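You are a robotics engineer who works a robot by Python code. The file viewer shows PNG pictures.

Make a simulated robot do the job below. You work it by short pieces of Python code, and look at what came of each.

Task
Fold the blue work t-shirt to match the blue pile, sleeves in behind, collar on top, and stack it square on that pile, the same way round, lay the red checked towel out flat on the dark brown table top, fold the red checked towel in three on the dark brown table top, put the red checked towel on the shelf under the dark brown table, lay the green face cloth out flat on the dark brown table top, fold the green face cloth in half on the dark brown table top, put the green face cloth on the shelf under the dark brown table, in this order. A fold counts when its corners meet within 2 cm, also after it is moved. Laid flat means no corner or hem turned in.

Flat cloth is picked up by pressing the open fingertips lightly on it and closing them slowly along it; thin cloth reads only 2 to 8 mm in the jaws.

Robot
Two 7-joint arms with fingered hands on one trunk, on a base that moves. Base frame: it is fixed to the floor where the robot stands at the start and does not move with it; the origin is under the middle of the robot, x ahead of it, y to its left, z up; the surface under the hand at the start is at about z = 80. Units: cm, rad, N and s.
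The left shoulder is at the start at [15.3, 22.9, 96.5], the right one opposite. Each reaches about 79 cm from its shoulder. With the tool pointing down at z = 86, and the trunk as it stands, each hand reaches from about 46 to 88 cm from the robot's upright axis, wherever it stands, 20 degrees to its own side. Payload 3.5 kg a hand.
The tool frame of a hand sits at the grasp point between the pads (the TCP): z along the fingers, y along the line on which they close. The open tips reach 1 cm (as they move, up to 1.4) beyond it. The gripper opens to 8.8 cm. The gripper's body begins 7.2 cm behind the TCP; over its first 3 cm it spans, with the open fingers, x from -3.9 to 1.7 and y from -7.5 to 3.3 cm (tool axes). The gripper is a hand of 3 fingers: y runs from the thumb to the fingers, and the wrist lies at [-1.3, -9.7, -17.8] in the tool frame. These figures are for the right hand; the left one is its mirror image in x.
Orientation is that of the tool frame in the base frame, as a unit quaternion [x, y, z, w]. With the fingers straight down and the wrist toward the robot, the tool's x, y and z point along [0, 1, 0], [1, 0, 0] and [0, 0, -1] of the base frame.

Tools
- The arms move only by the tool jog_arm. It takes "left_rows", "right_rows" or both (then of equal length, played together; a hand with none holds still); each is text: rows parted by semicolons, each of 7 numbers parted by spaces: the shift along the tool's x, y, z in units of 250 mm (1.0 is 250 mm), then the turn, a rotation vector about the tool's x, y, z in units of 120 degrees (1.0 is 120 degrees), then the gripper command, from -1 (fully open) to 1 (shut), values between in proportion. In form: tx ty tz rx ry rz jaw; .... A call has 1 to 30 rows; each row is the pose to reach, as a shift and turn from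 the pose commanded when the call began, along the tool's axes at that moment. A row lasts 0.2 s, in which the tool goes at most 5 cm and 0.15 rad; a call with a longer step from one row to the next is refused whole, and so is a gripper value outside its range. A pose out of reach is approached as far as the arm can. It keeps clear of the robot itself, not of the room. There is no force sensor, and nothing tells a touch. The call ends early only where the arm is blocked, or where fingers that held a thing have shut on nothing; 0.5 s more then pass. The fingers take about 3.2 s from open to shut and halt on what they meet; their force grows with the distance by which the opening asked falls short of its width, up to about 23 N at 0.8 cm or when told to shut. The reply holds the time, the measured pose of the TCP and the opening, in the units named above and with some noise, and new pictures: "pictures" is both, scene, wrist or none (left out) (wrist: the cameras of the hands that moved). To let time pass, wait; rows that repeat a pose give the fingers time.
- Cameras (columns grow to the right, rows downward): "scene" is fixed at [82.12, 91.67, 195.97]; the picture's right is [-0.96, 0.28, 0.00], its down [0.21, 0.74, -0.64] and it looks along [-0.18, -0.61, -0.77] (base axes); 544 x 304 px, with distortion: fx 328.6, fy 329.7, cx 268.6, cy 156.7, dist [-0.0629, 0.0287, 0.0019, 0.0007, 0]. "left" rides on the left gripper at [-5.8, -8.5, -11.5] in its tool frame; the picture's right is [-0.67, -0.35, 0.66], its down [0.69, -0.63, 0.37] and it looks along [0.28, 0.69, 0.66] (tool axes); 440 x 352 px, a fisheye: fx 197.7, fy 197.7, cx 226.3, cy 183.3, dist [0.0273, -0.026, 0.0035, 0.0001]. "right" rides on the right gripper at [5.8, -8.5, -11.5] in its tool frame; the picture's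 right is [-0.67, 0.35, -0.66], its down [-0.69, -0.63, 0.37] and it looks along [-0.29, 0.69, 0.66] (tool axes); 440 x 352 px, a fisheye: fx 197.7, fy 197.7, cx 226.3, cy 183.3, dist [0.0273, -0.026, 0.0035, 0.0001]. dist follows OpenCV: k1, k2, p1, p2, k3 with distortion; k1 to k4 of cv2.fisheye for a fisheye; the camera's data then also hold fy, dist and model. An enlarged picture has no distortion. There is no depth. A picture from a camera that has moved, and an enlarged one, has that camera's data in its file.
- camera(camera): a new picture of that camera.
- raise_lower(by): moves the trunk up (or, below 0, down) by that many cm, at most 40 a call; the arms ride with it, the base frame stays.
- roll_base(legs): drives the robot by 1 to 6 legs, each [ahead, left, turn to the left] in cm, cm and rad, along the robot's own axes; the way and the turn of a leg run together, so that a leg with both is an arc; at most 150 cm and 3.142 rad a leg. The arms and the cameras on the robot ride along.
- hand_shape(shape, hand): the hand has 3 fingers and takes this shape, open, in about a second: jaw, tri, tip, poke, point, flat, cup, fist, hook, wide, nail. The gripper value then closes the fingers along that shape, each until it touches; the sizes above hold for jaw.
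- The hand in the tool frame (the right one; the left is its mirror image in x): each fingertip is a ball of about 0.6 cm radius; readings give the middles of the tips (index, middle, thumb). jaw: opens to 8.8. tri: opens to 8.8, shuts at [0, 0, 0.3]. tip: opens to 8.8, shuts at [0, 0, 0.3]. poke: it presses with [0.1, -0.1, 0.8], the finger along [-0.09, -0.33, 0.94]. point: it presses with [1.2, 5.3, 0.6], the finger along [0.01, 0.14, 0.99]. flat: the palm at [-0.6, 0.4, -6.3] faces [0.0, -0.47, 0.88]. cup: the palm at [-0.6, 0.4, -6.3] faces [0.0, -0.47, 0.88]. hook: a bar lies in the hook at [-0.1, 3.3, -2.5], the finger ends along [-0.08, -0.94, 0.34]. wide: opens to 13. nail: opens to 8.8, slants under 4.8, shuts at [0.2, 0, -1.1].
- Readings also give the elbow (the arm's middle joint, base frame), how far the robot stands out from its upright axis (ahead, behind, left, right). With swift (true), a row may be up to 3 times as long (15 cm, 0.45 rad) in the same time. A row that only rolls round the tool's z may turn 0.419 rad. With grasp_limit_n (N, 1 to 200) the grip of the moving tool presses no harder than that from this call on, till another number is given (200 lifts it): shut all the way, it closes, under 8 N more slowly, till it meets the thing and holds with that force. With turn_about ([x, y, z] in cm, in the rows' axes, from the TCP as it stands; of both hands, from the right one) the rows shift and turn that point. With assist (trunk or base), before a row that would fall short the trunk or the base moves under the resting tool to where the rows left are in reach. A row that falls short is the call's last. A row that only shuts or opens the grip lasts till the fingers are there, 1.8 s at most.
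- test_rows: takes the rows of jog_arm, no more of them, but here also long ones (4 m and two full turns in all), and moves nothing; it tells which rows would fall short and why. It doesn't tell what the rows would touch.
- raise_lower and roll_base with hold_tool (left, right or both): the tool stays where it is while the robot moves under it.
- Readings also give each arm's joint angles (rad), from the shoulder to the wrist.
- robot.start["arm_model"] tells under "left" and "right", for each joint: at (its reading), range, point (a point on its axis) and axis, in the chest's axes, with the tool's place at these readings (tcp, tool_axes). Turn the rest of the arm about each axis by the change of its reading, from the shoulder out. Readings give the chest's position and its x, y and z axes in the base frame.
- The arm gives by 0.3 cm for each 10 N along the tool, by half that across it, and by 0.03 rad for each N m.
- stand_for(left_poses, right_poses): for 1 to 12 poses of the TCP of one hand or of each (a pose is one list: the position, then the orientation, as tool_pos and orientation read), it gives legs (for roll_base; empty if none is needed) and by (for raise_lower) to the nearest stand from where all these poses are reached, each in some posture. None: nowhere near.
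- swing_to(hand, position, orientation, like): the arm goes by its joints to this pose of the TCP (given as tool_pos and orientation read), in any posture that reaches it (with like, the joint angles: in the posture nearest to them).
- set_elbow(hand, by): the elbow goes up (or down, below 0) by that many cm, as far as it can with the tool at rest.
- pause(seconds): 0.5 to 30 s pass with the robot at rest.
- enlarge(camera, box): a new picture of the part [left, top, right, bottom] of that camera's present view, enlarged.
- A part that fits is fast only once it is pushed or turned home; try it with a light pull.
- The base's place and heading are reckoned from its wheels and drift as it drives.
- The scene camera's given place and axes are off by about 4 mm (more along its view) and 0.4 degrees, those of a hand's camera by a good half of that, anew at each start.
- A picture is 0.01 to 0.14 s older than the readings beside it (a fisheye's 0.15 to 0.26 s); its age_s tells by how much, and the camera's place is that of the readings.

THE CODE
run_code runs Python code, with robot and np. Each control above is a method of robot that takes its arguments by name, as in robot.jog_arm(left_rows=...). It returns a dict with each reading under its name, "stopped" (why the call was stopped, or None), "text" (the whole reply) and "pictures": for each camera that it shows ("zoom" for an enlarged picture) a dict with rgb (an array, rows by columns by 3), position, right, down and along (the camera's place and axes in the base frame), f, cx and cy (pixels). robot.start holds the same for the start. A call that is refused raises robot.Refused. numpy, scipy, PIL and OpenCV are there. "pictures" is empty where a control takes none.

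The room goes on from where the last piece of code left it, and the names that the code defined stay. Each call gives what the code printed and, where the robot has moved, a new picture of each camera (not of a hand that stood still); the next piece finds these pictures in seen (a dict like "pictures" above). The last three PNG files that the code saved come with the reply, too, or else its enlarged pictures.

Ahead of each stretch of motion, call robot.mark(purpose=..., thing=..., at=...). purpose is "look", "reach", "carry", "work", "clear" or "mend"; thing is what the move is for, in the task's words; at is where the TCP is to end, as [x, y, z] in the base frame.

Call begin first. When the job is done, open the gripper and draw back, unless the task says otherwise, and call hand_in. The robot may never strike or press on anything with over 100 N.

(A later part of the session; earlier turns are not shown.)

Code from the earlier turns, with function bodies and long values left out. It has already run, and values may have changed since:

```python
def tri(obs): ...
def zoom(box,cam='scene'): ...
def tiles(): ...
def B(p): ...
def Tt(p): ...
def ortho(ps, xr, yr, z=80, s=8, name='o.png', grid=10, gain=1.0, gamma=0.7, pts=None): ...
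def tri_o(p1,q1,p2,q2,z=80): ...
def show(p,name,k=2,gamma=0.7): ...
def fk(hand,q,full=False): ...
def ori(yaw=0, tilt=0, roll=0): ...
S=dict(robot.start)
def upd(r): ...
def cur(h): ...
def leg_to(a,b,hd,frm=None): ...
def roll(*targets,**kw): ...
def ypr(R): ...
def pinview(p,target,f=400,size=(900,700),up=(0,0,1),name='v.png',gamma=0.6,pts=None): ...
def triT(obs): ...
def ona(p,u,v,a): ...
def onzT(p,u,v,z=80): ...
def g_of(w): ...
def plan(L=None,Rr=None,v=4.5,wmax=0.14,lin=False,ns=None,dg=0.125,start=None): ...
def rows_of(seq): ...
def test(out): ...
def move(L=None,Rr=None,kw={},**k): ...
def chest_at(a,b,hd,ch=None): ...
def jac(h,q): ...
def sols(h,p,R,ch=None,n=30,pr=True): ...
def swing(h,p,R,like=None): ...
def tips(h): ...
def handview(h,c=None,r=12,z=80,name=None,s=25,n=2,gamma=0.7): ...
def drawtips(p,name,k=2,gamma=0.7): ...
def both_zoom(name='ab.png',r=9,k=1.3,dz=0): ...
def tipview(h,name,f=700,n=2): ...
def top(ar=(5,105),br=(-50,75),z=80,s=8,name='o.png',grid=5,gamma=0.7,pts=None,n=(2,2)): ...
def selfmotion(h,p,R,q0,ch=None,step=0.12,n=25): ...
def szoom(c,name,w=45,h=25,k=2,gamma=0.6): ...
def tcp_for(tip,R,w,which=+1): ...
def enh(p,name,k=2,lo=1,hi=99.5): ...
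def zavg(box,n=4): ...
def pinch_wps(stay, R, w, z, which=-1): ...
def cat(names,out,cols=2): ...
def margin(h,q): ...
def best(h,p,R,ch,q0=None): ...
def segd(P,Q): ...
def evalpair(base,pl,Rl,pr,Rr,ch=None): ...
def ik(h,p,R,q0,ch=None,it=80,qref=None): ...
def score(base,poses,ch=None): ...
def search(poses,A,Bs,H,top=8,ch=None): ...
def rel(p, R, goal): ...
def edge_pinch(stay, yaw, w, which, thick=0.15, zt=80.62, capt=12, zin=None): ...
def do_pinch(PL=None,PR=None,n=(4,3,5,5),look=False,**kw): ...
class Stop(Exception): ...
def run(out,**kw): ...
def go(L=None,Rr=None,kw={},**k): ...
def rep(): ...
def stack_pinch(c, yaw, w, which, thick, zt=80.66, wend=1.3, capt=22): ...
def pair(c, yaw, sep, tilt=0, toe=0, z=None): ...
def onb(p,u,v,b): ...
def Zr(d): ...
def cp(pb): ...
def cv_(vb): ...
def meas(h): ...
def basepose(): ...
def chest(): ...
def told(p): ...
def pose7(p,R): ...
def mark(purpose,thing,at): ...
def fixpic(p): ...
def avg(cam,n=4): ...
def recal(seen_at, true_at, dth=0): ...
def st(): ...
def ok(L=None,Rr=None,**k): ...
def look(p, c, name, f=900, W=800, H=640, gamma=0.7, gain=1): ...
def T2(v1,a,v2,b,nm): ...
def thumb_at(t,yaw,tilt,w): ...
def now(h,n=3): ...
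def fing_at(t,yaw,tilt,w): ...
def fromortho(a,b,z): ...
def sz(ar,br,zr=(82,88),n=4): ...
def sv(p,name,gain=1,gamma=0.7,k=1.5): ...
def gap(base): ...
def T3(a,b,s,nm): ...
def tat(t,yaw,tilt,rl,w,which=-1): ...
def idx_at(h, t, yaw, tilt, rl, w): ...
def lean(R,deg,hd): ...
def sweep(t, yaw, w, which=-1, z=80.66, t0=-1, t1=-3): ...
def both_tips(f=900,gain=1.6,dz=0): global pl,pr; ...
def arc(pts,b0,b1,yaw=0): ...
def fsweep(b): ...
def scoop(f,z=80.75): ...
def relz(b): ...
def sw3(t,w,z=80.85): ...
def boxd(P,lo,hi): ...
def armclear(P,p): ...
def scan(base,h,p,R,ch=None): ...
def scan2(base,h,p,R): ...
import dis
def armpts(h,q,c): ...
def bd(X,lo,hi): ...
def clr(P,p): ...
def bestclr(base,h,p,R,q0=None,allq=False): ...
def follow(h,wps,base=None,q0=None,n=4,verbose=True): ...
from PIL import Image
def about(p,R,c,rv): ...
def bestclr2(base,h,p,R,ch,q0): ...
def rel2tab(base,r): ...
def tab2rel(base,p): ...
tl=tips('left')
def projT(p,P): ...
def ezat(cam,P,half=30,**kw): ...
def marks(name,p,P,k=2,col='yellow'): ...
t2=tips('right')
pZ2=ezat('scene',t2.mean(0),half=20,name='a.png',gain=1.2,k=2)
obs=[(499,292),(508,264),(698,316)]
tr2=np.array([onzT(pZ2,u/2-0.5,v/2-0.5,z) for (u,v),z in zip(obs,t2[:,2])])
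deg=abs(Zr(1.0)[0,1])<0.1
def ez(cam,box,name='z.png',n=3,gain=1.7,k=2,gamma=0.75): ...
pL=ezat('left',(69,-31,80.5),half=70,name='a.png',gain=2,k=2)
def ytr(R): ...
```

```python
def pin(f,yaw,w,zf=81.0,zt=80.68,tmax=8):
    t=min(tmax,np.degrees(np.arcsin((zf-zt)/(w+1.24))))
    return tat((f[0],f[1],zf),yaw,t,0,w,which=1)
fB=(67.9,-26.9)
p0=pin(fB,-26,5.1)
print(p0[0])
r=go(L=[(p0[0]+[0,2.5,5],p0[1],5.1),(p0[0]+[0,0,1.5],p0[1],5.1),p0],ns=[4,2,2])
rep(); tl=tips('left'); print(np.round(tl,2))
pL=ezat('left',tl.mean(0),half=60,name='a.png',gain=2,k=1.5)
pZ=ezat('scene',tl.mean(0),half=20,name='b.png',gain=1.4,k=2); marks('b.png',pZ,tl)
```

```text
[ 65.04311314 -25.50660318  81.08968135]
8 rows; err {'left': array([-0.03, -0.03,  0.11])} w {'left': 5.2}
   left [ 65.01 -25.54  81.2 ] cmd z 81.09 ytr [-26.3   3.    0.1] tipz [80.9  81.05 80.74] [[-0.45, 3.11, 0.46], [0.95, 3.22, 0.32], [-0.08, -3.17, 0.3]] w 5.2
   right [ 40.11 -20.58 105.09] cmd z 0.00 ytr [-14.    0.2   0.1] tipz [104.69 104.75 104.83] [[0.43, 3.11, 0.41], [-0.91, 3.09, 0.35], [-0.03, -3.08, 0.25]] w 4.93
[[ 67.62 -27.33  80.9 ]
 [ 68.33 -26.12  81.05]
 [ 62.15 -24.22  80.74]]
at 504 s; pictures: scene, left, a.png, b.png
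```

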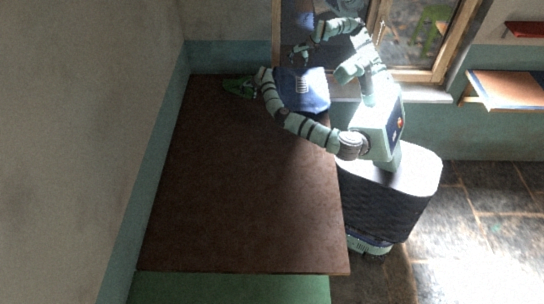

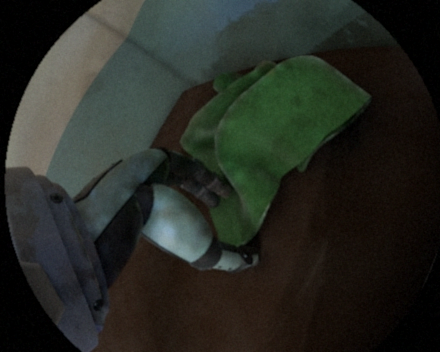

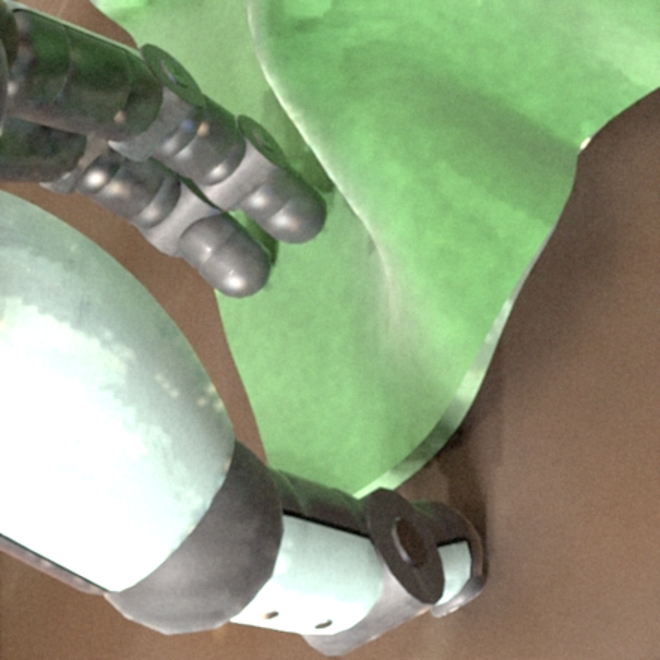

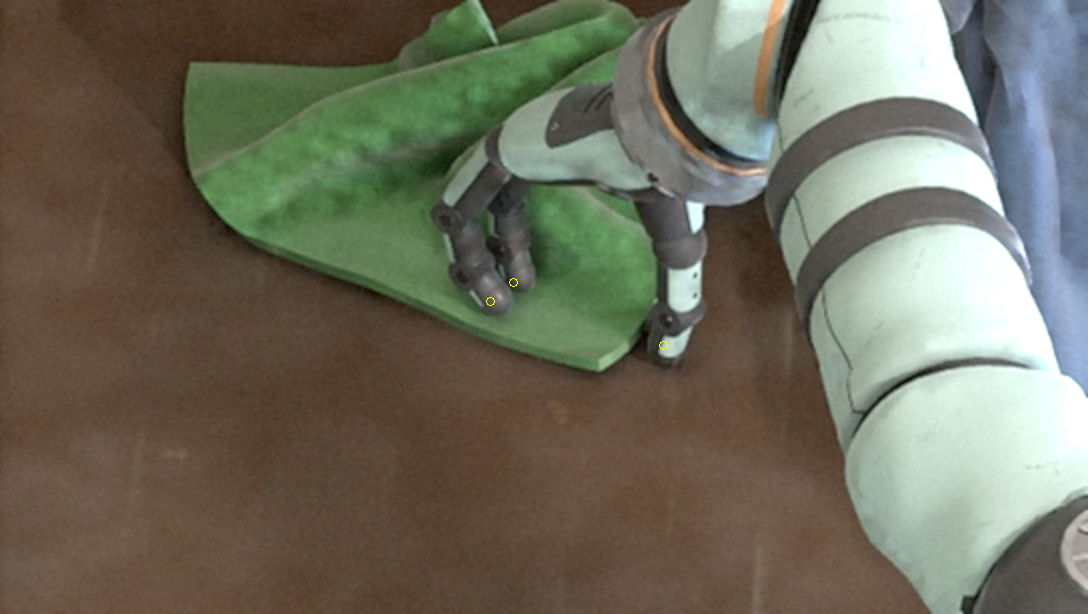

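```python
r=go(L=[pin(fB,-26,w) for w in (3.4,1.7,0)],ns=[3,3,4],lin=True,kw=dict(grasp_limit_n=15))
rep(); tl=tips('left'); print(np.round(tl,2))
pL=ezat('left',tl.mean(0),half=60,name='a.png',gain=2,k=1.5)
pZ=ezat('scene',tl.mean(0),half=20,name='b.png',gain=1.4,k=2)
```

```text
10 rows; err {'left': array([ 0.01, -0.02,  0.04])} w {'left': 1.05}
   left [ 67.33 -26.64  81.2 ] cmd z 81.16 ytr [-25.9   7.9  -0.2] tipz [81.01 81.11 81.12] [[-0.39, 0.97, 0.33], [0.86, 0.87, 0.21], [-0.21, -0.58, 0.0]] w 1.05
   right [ 40.12 -20.57 105.1 ] cmd z 0.00 ytr [-14.    0.2   0.1] tipz [104.7  104.76 104.84] [[0.43, 3.11, 0.41], [-0.91, 3.09, 0.35], [-0.03, -3.08, 0.25]] w 4.93
[[ 68.06 -27.43  81.01]
 [ 68.5  -26.25  81.11]
 [ 66.72 -26.57  81.12]]
at 507 s; pictures: scene, left, a.png, b.png
```

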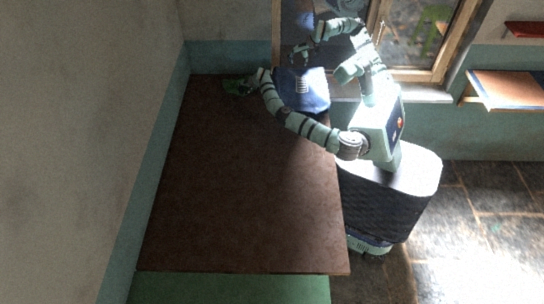

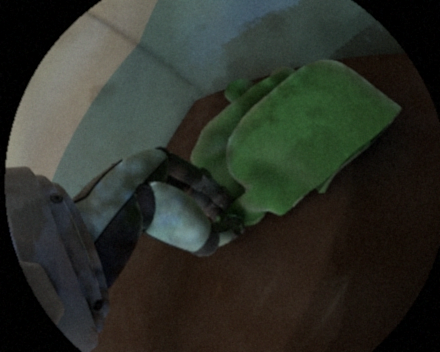

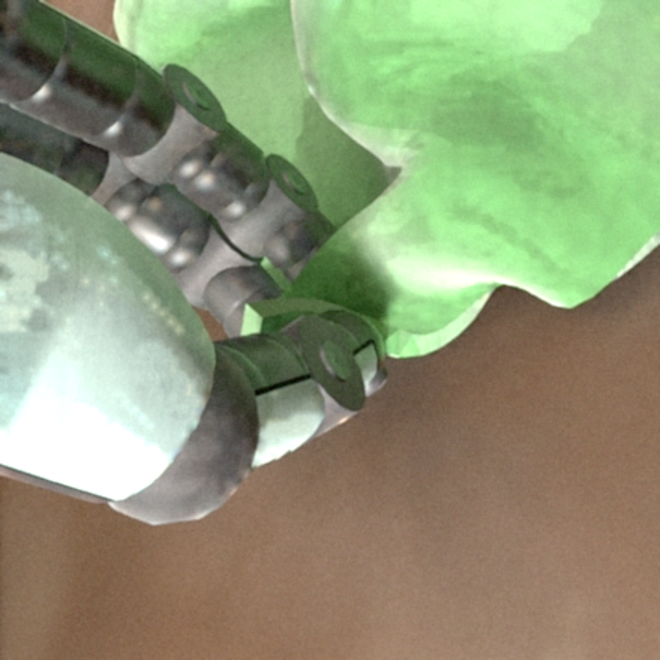

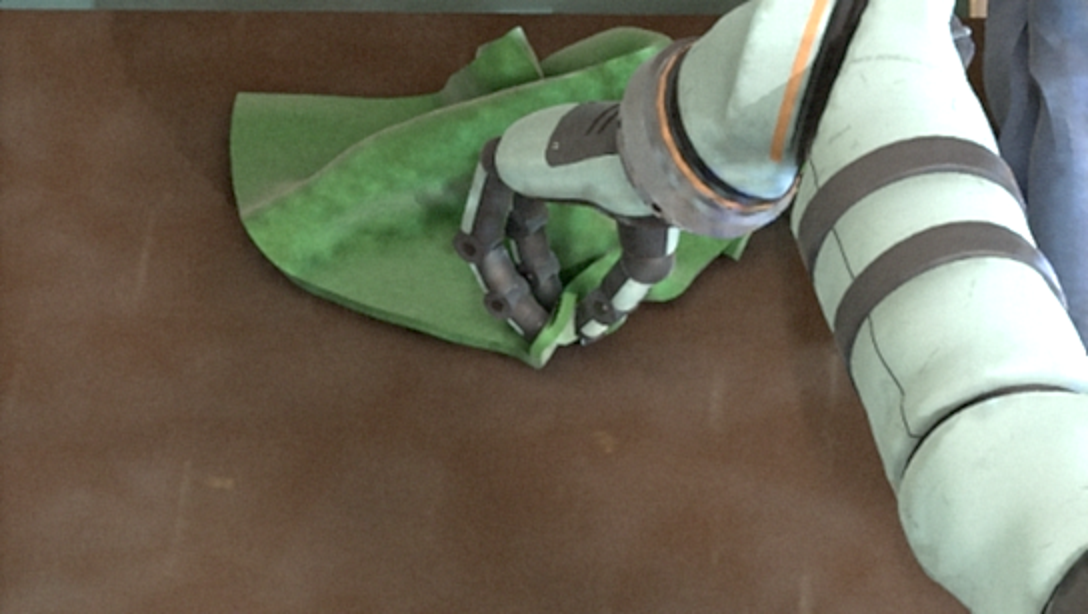

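```python
mark('carry','green face cloth',(49,47,83))
r=go(L=[((68,-24,82.8),ori(-28,7),0),((69,-15,83.2),ori(-40,5),0),((66,-3.5,83.2),ori(-55,5),0)],v=3.2,kw=dict(grasp_limit_n=15))
rep()
pZ=ezat('scene',(65,-14,81),half=26,name='b.png',gain=1.4,k=2)
```

```text
8 rows; err {'left': array([ 0.03,  0.04, -0.05])} w {'left': 0.51}
   left [66.03 -3.46 83.15] cmd z 83.20 ytr [-55.1   5.2  -0. ] tipz [82.9  82.92 82.92] [[-0.48, 1.04, 0.35], [0.88, 0.59, 0.28], [-0.26, -0.59, 0.18]] w 0.51
   right [ 40.2  -20.46 105.1 ] cmd z 0.00 ytr [-13.8   0.2   0. ] tipz [104.7  104.76 104.84] [[0.43, 3.11, 0.41], [-0.91, 3.09, 0.35], [-0.03, -3.08, 0.25]] w 4.93
at 510 s; pictures: scene, left, b.png
```

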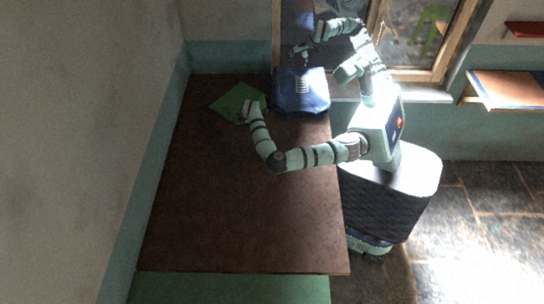

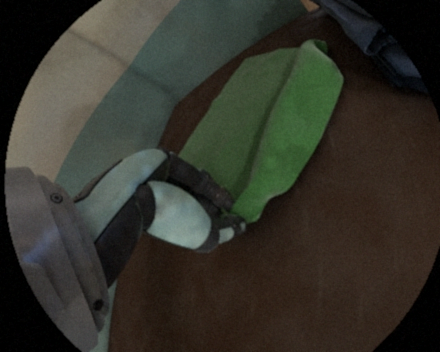

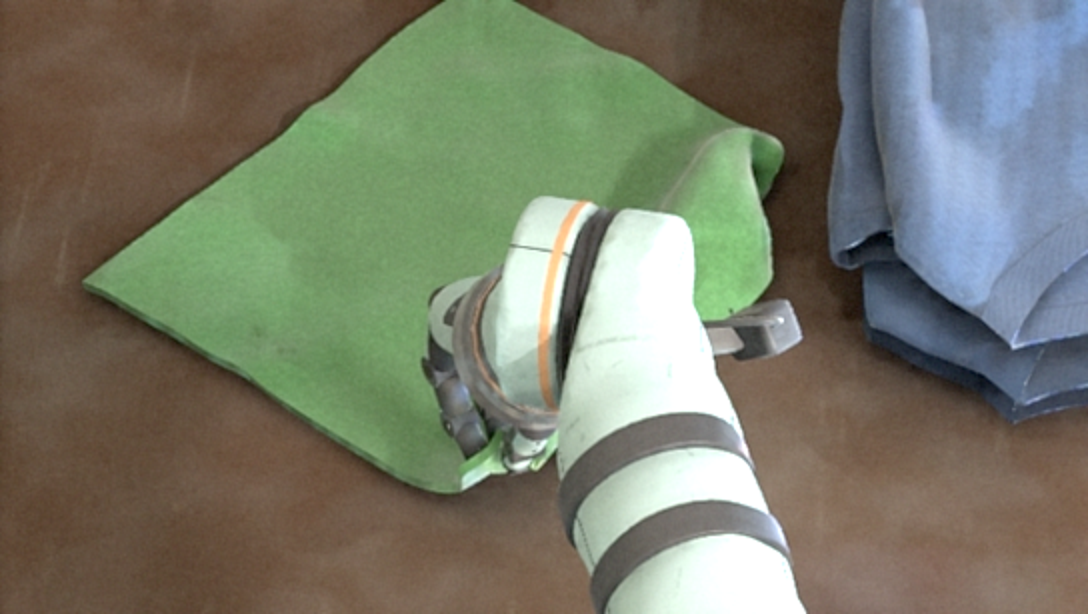

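```python
pZ=ezat('scene',(69,-18,81),half=32,name='b.png',gain=1.4,k=2)
pL=ezat('left',(63,-17,81),half=85,name='a.png',gain=2,k=2)
ortho([pZ],(48,94),(-45,5),z=80.5,s=14,name='c.png',grid=5,gain=1.5)
ortho([pL],(48,94),(-45,5),z=80.5,s=14,name='d.png',grid=5,gain=2)
cat(['c.png','d.png'],'e.png')
ez('left',[255,20,375,140],name='z.png',gain=2)
Image.open('a.png').save('a.png')
```

```text
at 510 s; pictures: e.png, z.png, a.png
```

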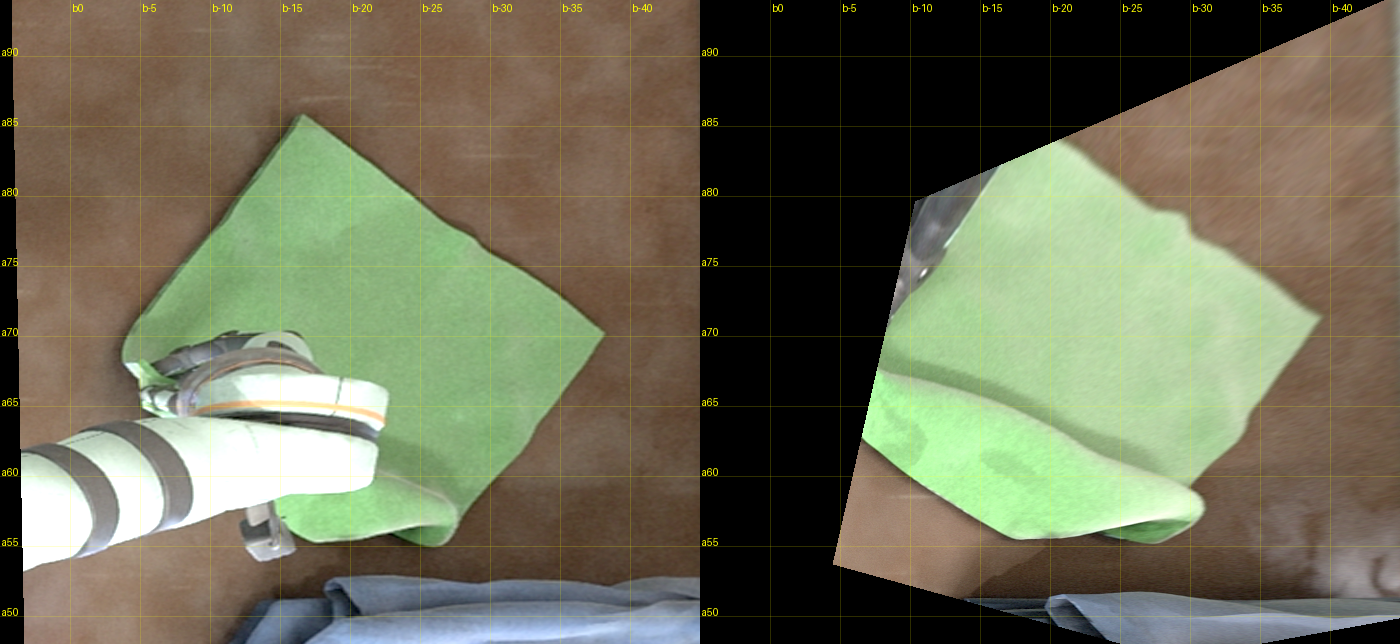

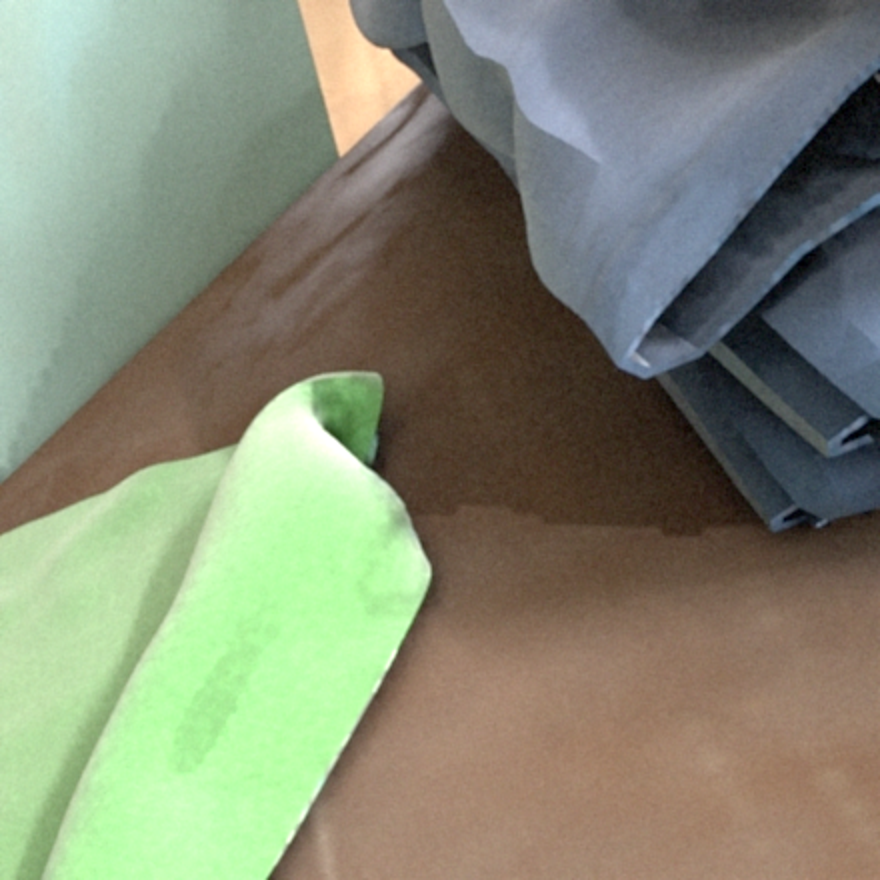

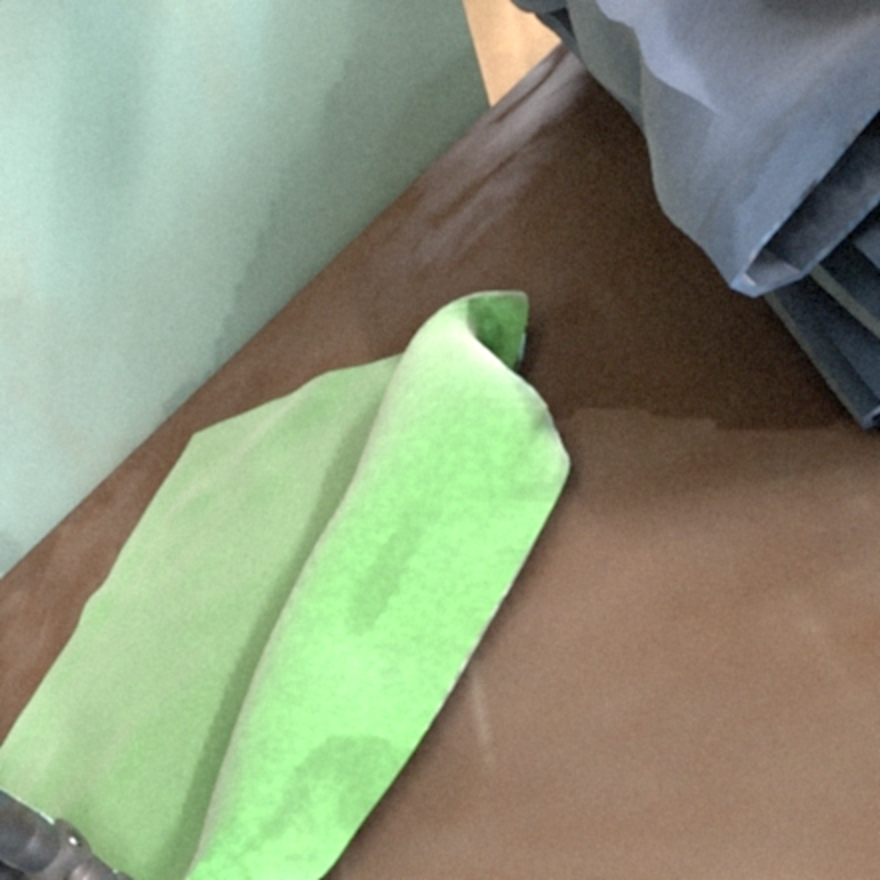

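```python
mark('work','green face cloth',(73,16,82.5))
r=go(L=[((69.5,5,82.8),ori(-38,5),0),((74,16,82.5),ori(-35,5),0)],v=3.2,kw=dict(grasp_limit_n=15))
rep()
pZ=ezat('scene',(71,1,81),half=36,name='b.png',gain=1.4,k=2)
pL=ezat('left',(66,1,81),half=100,name='a.png',gain=2,k=2)
ortho([pZ],(48,98),(-27,25),z=80.5,s=13,name='c.png',grid=5,gain=1.5)
ortho([pL],(48,98),(-27,25),z=80.5,s=13,name='d.png',grid=5,gain=2)
cat(['c.png','d.png'],'e.png')
```

```text
7 rows; err {'left': array([ 0.08, -0.01, -0.11])} w {'left': 0.34}
   left [74.08 15.99 82.39] cmd z 82.50 ytr [-35.   5.  -0.] tipz [82.09 82.15 82.11] [[-0.67, 0.92, 0.38], [0.98, 0.61, 0.29], [-0.29, -0.58, 0.23]] w 0.34
   right [ 40.23 -20.47 105.08] cmd z 0.00 ytr [-14.    0.1  -0.1] tipz [104.67 104.74 104.82] [[0.43, 3.11, 0.41], [-0.91, 3.09, 0.35], [-0.03, -3.08, 0.25]] w 4.93
at 512 s; pictures: scene, left, b.png, a.png, e.png
```

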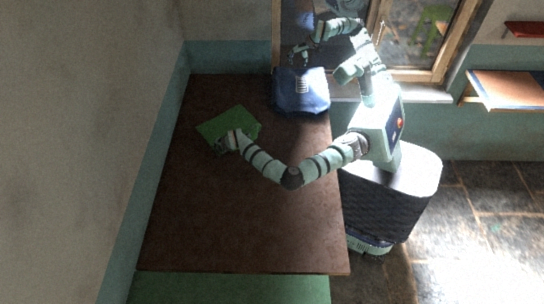

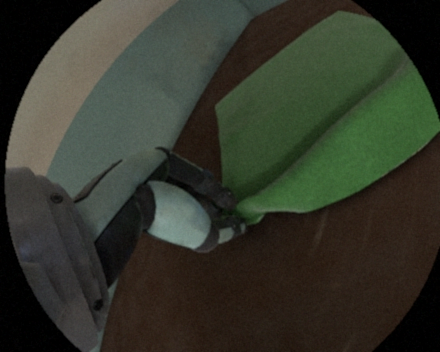

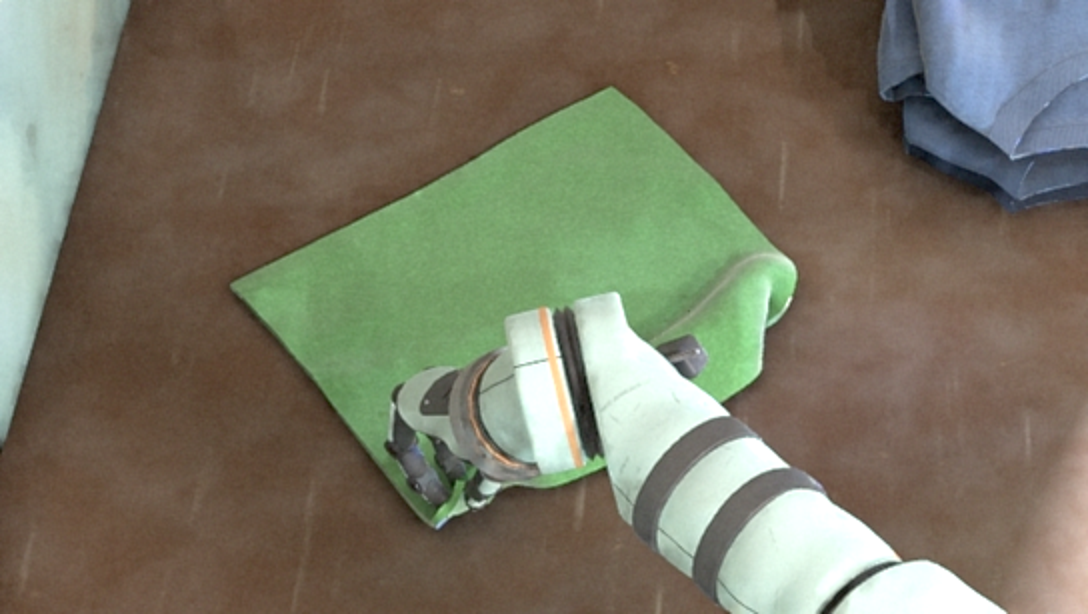

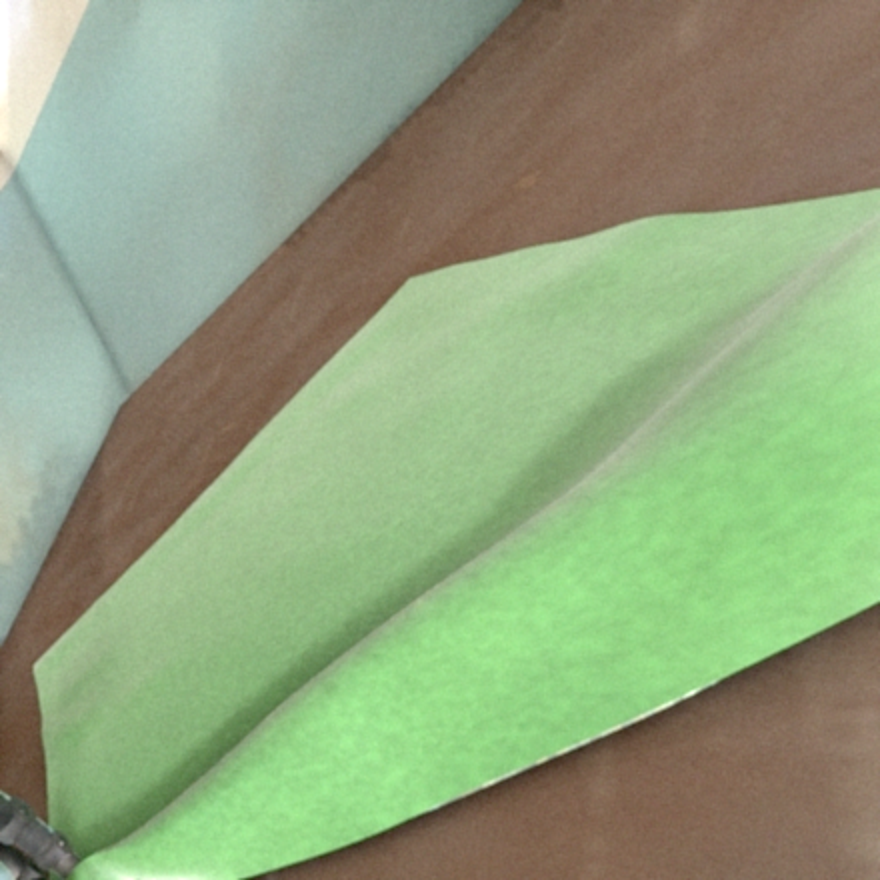

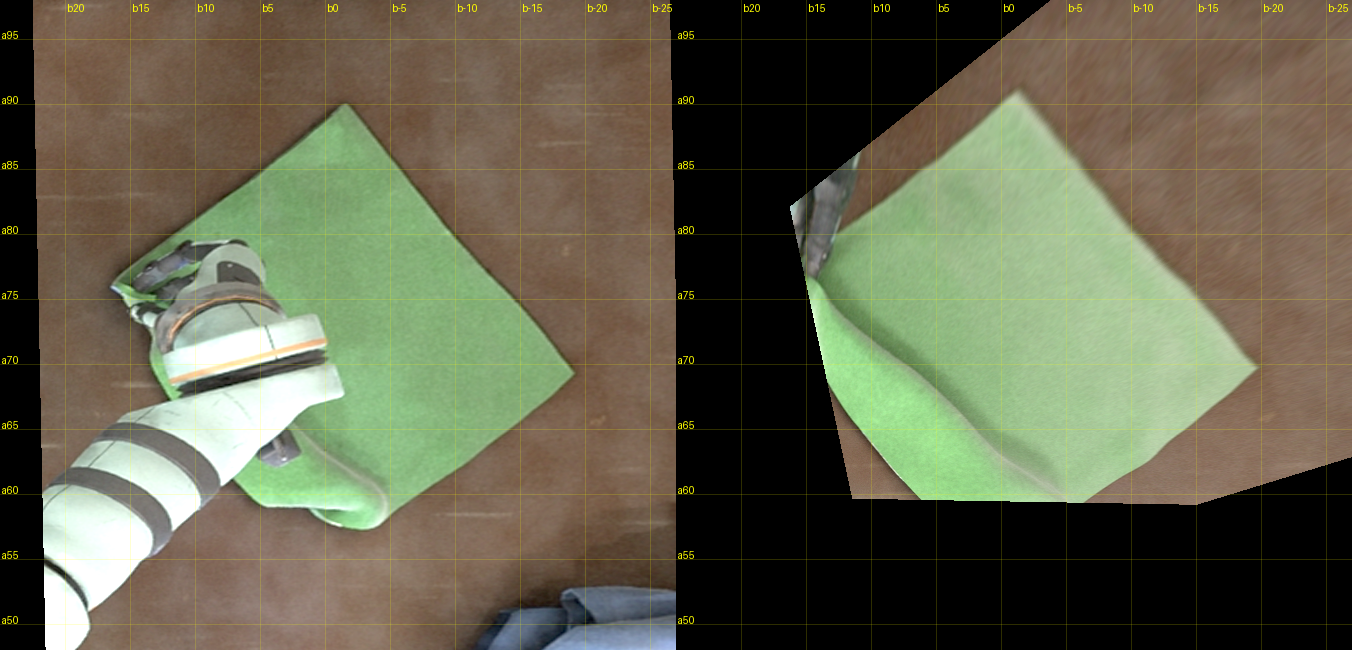

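```python
pR=ezat('right',(60,0,81),half=26,name='a.png',gain=2,k=2)
pZ=ezat('scene',(60,0,81),half=11,name='b.png',gain=1.5,k=2)
```

```text
at 512 s; pictures: a.png, b.png
```

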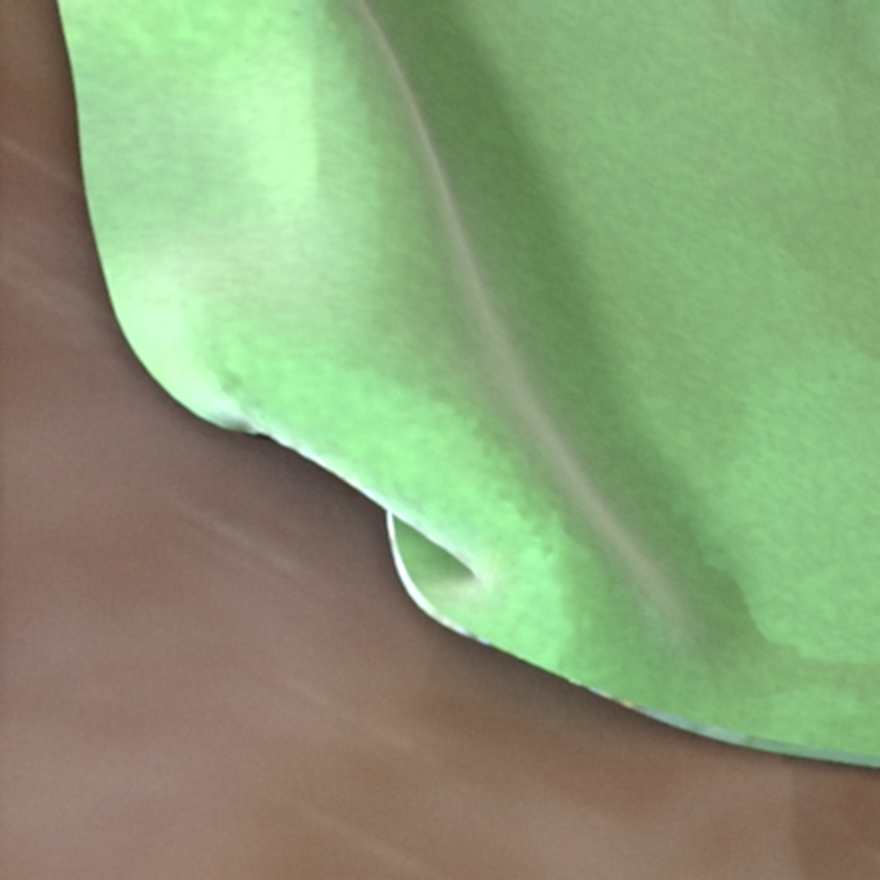

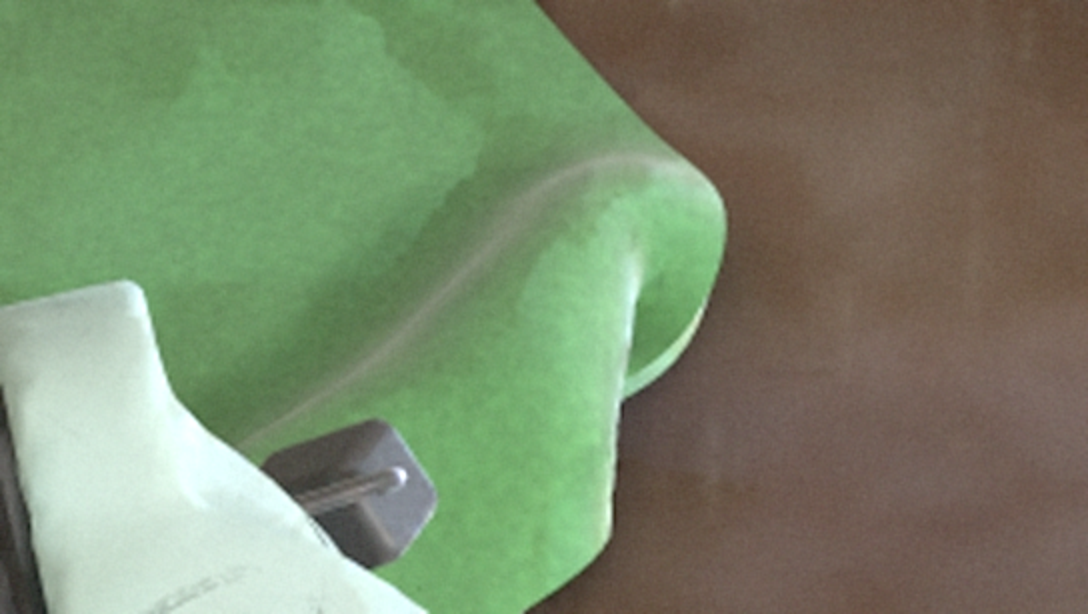

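```python
def rayT(p,u,v):
    a=np.array(onzT(p,u,v,80.)); b=np.array(onzT(p,u,v,90.)); d=(b-a)/10; return a,d
def match(p1,c1,p2,c2,k=2):
    c2=np.array(c2,float); D=[c2[i]+t*(c2[i+1]-c2[i]) for i in range(len(c2)-1) for t in np.linspace(0,1,30)]
    D=np.array(D); out=[]
    for u,v in c1:
        a,d=rayT(p1,u/k-0.5,v/k-0.5); zs=np.arange(-0.6,6,0.05); P=a+zs[:,None]*d
        U=(projT(p2,P)+0.5)*k; e=np.linalg.norm(U[:,None]-D[None],axis=2).min(1)
        i=e.argmin(); out.append(np.r_[P[i],e[i]])
    return np.array(out)
cR=[(880,765),(740,742),(620,703),(520,657),(460,632),(415,600),(395,555),(390,512)]
cS=[(535,0),(600,75),(660,135),(705,175),(727,215),(718,280),(695,330),(660,372),(625,398)]
print(np.round(match(pR,cR,pZ,cS),1))
print(np.round(triT([(pR,480/2,575/2),(pZ,638/2,255/2)]),1) if True else '')
print(np.round(triT([(pR,160/2,385/2),(pZ,610/2,535/2)]),1))
```

```text
[[60.  -7.7 79.9  1.1]
 [58.4 -5.4 80.   0.4]
 [57.4 -3.5 80.4  0.9]
 [57.8 -1.5 79.4  1.8]
 [57.3 -0.6 79.8 33.8]
 [57.   0.1 80.3 48. ]
 [57.2  0.6 81.  33.3]
 [57.5  0.9 81.8  8.6]]
Traceback (most recent call last):
  File "code257", line 14, in <module>
    print(np.round(triT([(pR,480/2,575/2),(pZ,638/2,255/2)]),1) if True else '')
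          ~~~~~~~~^^^^^^^^^^^^^^^^^^^^^^^^^^^^^^^^^^^^^^^^^^^^^
ValueError: setting an array element with a sequence. The requested array has an inhomogeneous shape after 1 dimensions. The detected shape was (2,) + inhomogeneous part.
at 512 s; pictures: none, as the robot has not moved
```

```python
b=basepose(); rl=tab2rel(b,meas('left')[0]); print(rl)
mark('carry','green face cloth',(38,48,82.4))
roll((38-rl[0],48-rl[1],0))
rep()
pZ=ezat('scene',(47,36,81),half=48,name='b.png',gain=1.3,k=2)
ortho([pZ],(22,74),(10,62),z=80.5,s=13,name='c.png',grid=5,gain=1.3)
tl=tips('left'); marks('b.png',pZ,tl)
```

```text
[67.43845558 41.72404233 82.39      ]
roll [[-23.41, -8.48, 0.4669]] stopped None base [-29.2   5.9   0.1]
   left [38.18 47.58 82.31] cmd z 0.00 ytr [-8.5  5.   0.1] tipz [82.04 82.13 82.11] [[-0.74, 0.76, 0.34], [0.98, 0.72, 0.25], [-0.11, -0.65, 0.14]] w 0.31
   right [ 24.33  -0.18 105.04] cmd z 0.00 ytr [12.7  0.2  0. ] tipz [104.64 104.7  104.78] [[0.43, 3.11, 0.41], [-0.91, 3.09, 0.35], [-0.03, -3.08, 0.25]] w 4.93
at 514 s; pictures: scene, right, left, c.png, b.png
```

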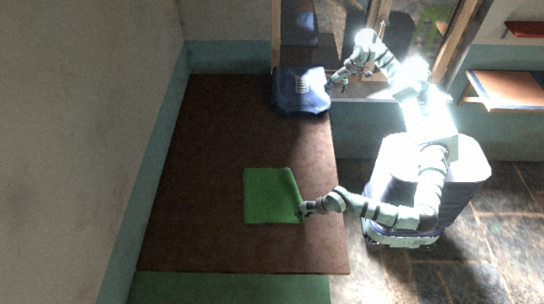

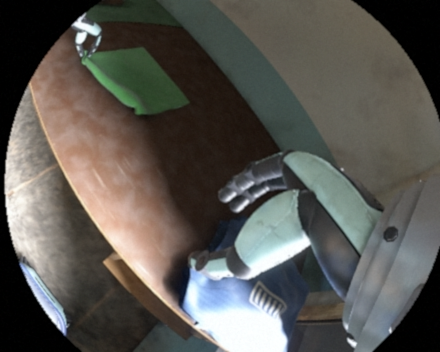

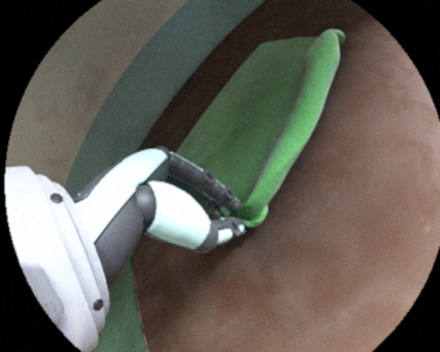

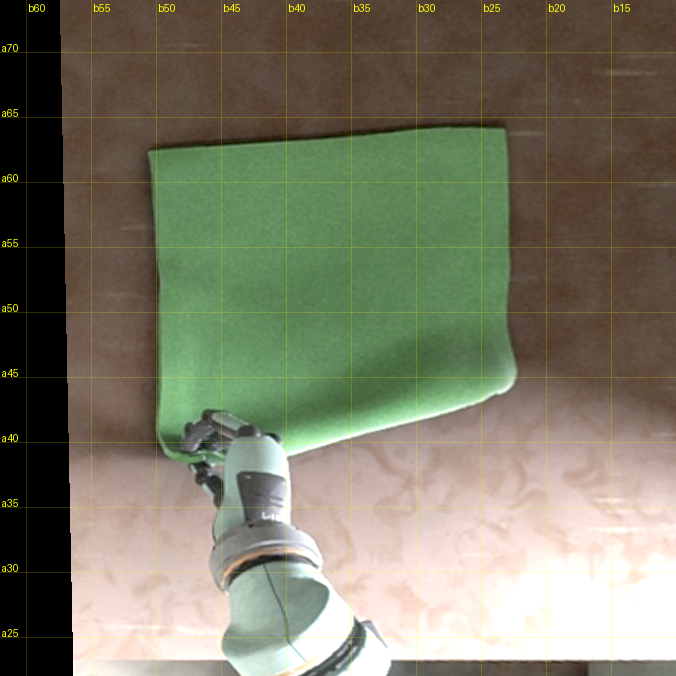

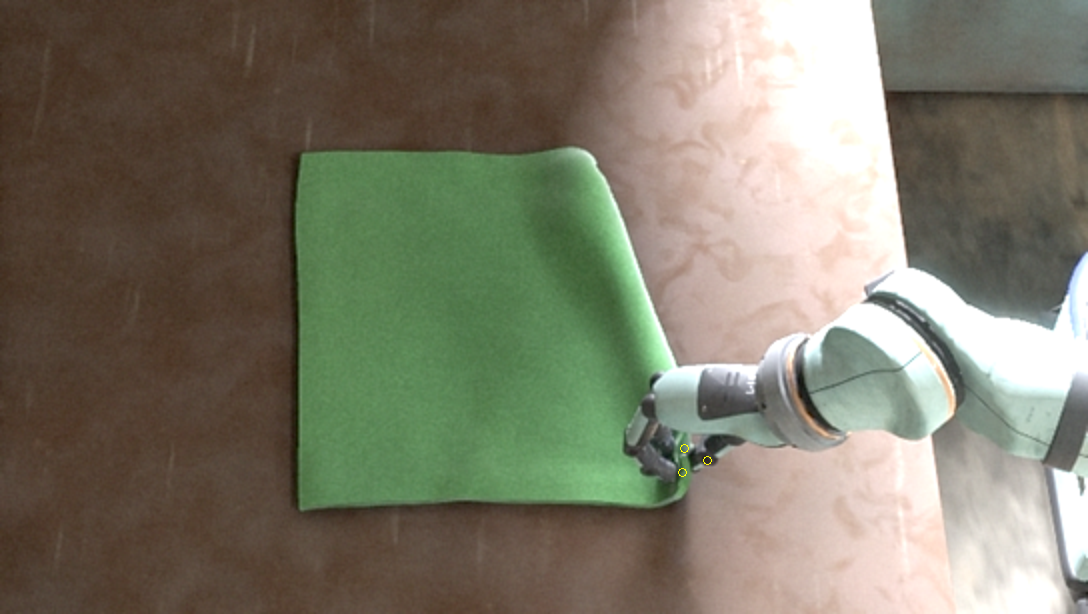

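```python
mark('clear','green face cloth',(37,47,88))
f=tips('left')[:2].mean(0); print(f)
rel_=[tat((f[0],f[1],81.7),-8,5,0,2.0,which=1),tat((f[0],f[1],81.7),-8,3,0,4.2,which=1)]
r=go(L=rel_,ns=[3,3],lin=True)
b=basepose()
mark('reach','green face cloth',(60,47.5,81))
r=go(L=[(rel_[1][0]+[0.5,-1,5],ori(-8,2),4.6),(rel2tab(b,(71,25,91)),ori(-3,0),5),(rel2tab(b,(72,11,90)),ori(0,-2),5)],
     Rr=[(rel2tab(b,(56,-7,103)),ori(10,0),5),(rel2tab(b,(66,-10,96)),ori(4,0),5),(rel2tab(b,(73.3,-11,91)),ori(0,-2),5)])
for h in ['left','right']: print(h, np.round(Tt(cp(S[h+'_elbow'])),1), S[h+'_joint angles'])
roll((-14,37,0))
rep()
pZ=ezat('scene',(53,36,84),half=40,name='b.png',gain=1.3,k=2)
tl=np.vstack([tips('left'),tips('right')]); print(np.round(marks('b.png',pZ,tl)))
```

```text
[38.94962788 47.58397723 82.08114633]
6 rows; err {'left': array([-0.01, -0.  ,  0.  ])} w {'left': 3.77}
9 rows; err {'left': array([-0.06, -0.09,  0.1 ]), 'right': array([ 0.03, -0.12, -0.04])} w {'left': 4.96, 'right': 4.93}
left [ 14.5  39.  101.5] [2.059, 0.89, -1.162, 1.349, 1.751, -1.721, 1.445]
right [ 14.3 -26.1 104.2] [2.178, 0.883, -1.346, 1.255, 1.819, -1.592, 1.363]
roll [[15.22, 31.08, -0.0021]] stopped None base [-13.7  36.6   0.2]
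   left [58.11 47.75 90.03] cmd z 0.00 ytr [-0.4 -2.1 -0.1] tipz [89.65 89.52 89.86] [[-0.54, 3.02, 0.27], [1.04, 3.02, 0.4], [0.02, -3.14, 0.29]] w 4.96
   right [59.46 25.72 90.9 ] cmd z 0.00 ytr [-0.1 -2.  -0. ] tipz [90.38 90.44 90.76] [[0.43, 3.11, 0.41], [-0.91, 3.09, 0.35], [-0.03, -3.08, 0.25]] w 4.93
[[378. 430.]
 [376. 460.]
 [503. 441.]
 [375.  86.]
 [377.  66.]
 [490.  77.]]
at 521 s; pictures: scene, right, left, b.png
```

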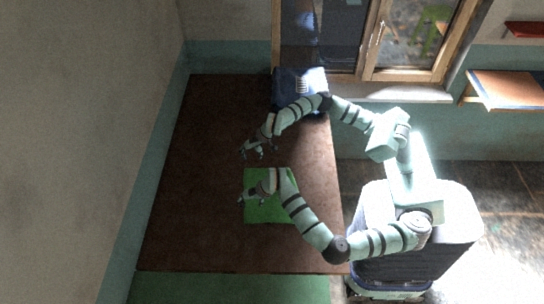

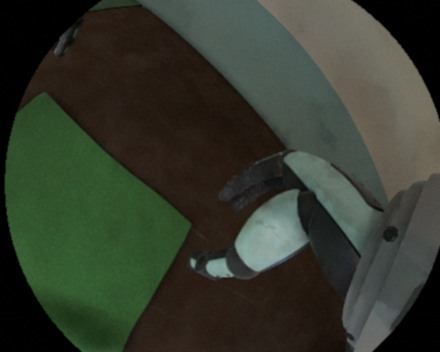

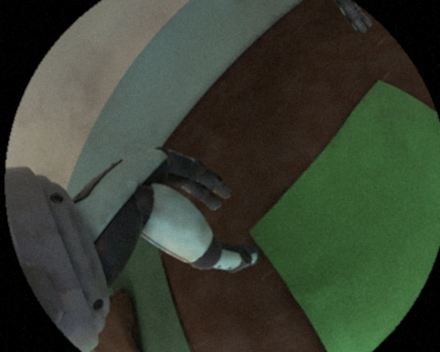

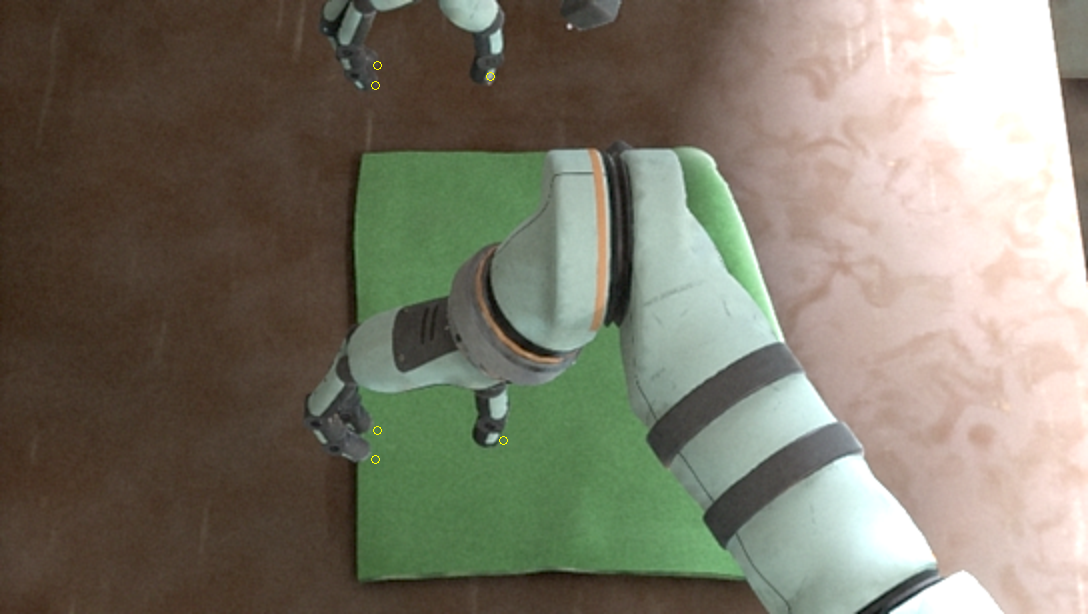

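```python
c=tl.mean(0); recal(c,c+[0.7,-0.45,0],-0.5)
def pin2(t,yaw,w,zt=81.0,zf=80.68,tmax=8):
    a=min(tmax,np.degrees(np.arcsin((zt-zf)/(w+1.24))))
    return tat((t[0],t[1],zt),yaw,-a,0,w,which=-1)
tA=(58.7,47.6); tD=(60.4,25.9)
pa=pin2(tA,3,4.3); pd=pin2(tD,3,4.3)
r=go(L=[(pa[0]+[0,0,2],pa[1],4.3),pa],Rr=[(pd[0]+[0,0,2],pd[1],4.3),pd],ns=[3,2])
rep(); tl=np.vstack([tips('left'),tips('right')]); print(np.round(tl,2))
ezat('left',tl[:3].mean(0),half=55,name='a.png',gain=2,k=1.5); ezat('right',tl[3:].mean(0),half=55,name='b.png',gain=2,k=1.5); cat(['a.png','b.png'],'c.png')
pZ=ezat('scene',(56,36,81),half=40,name='d.png',gain=1.3,k=2); marks('d.png',pZ,tl)
```

```text
5 rows; err {'left': array([-0.07, -0.04,  0.13]), 'right': array([-0.05, -0.05,  0.1 ])} w {'left': 4.22, 'right': 4.25}
   left [61.41 47.7  81.22] cmd z 81.09 ytr [ 2.9 -3.1  0. ] tipz [80.76 80.64 81.14] [[-0.52, 2.69, 0.31], [0.92, 2.74, 0.43], [0.01, -2.88, 0.24]] w 4.22
   right [63.13 26.   81.19] cmd z 81.09 ytr [ 3.1 -3.2 -0.1] tipz [80.58 80.68 81.21] [[0.48, 2.7, 0.46], [-0.92, 2.87, 0.35], [0.06, -2.72, 0.13]] w 4.25
[[64.1  47.32 80.76]
 [64.07 48.76 80.64]
 [58.52 47.57 81.14]
 [65.77 26.62 80.58]
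 [66.02 25.23 80.68]
 [60.41 25.91 81.21]]
at 522 s; pictures: scene, right, left, c.png, d.png
```

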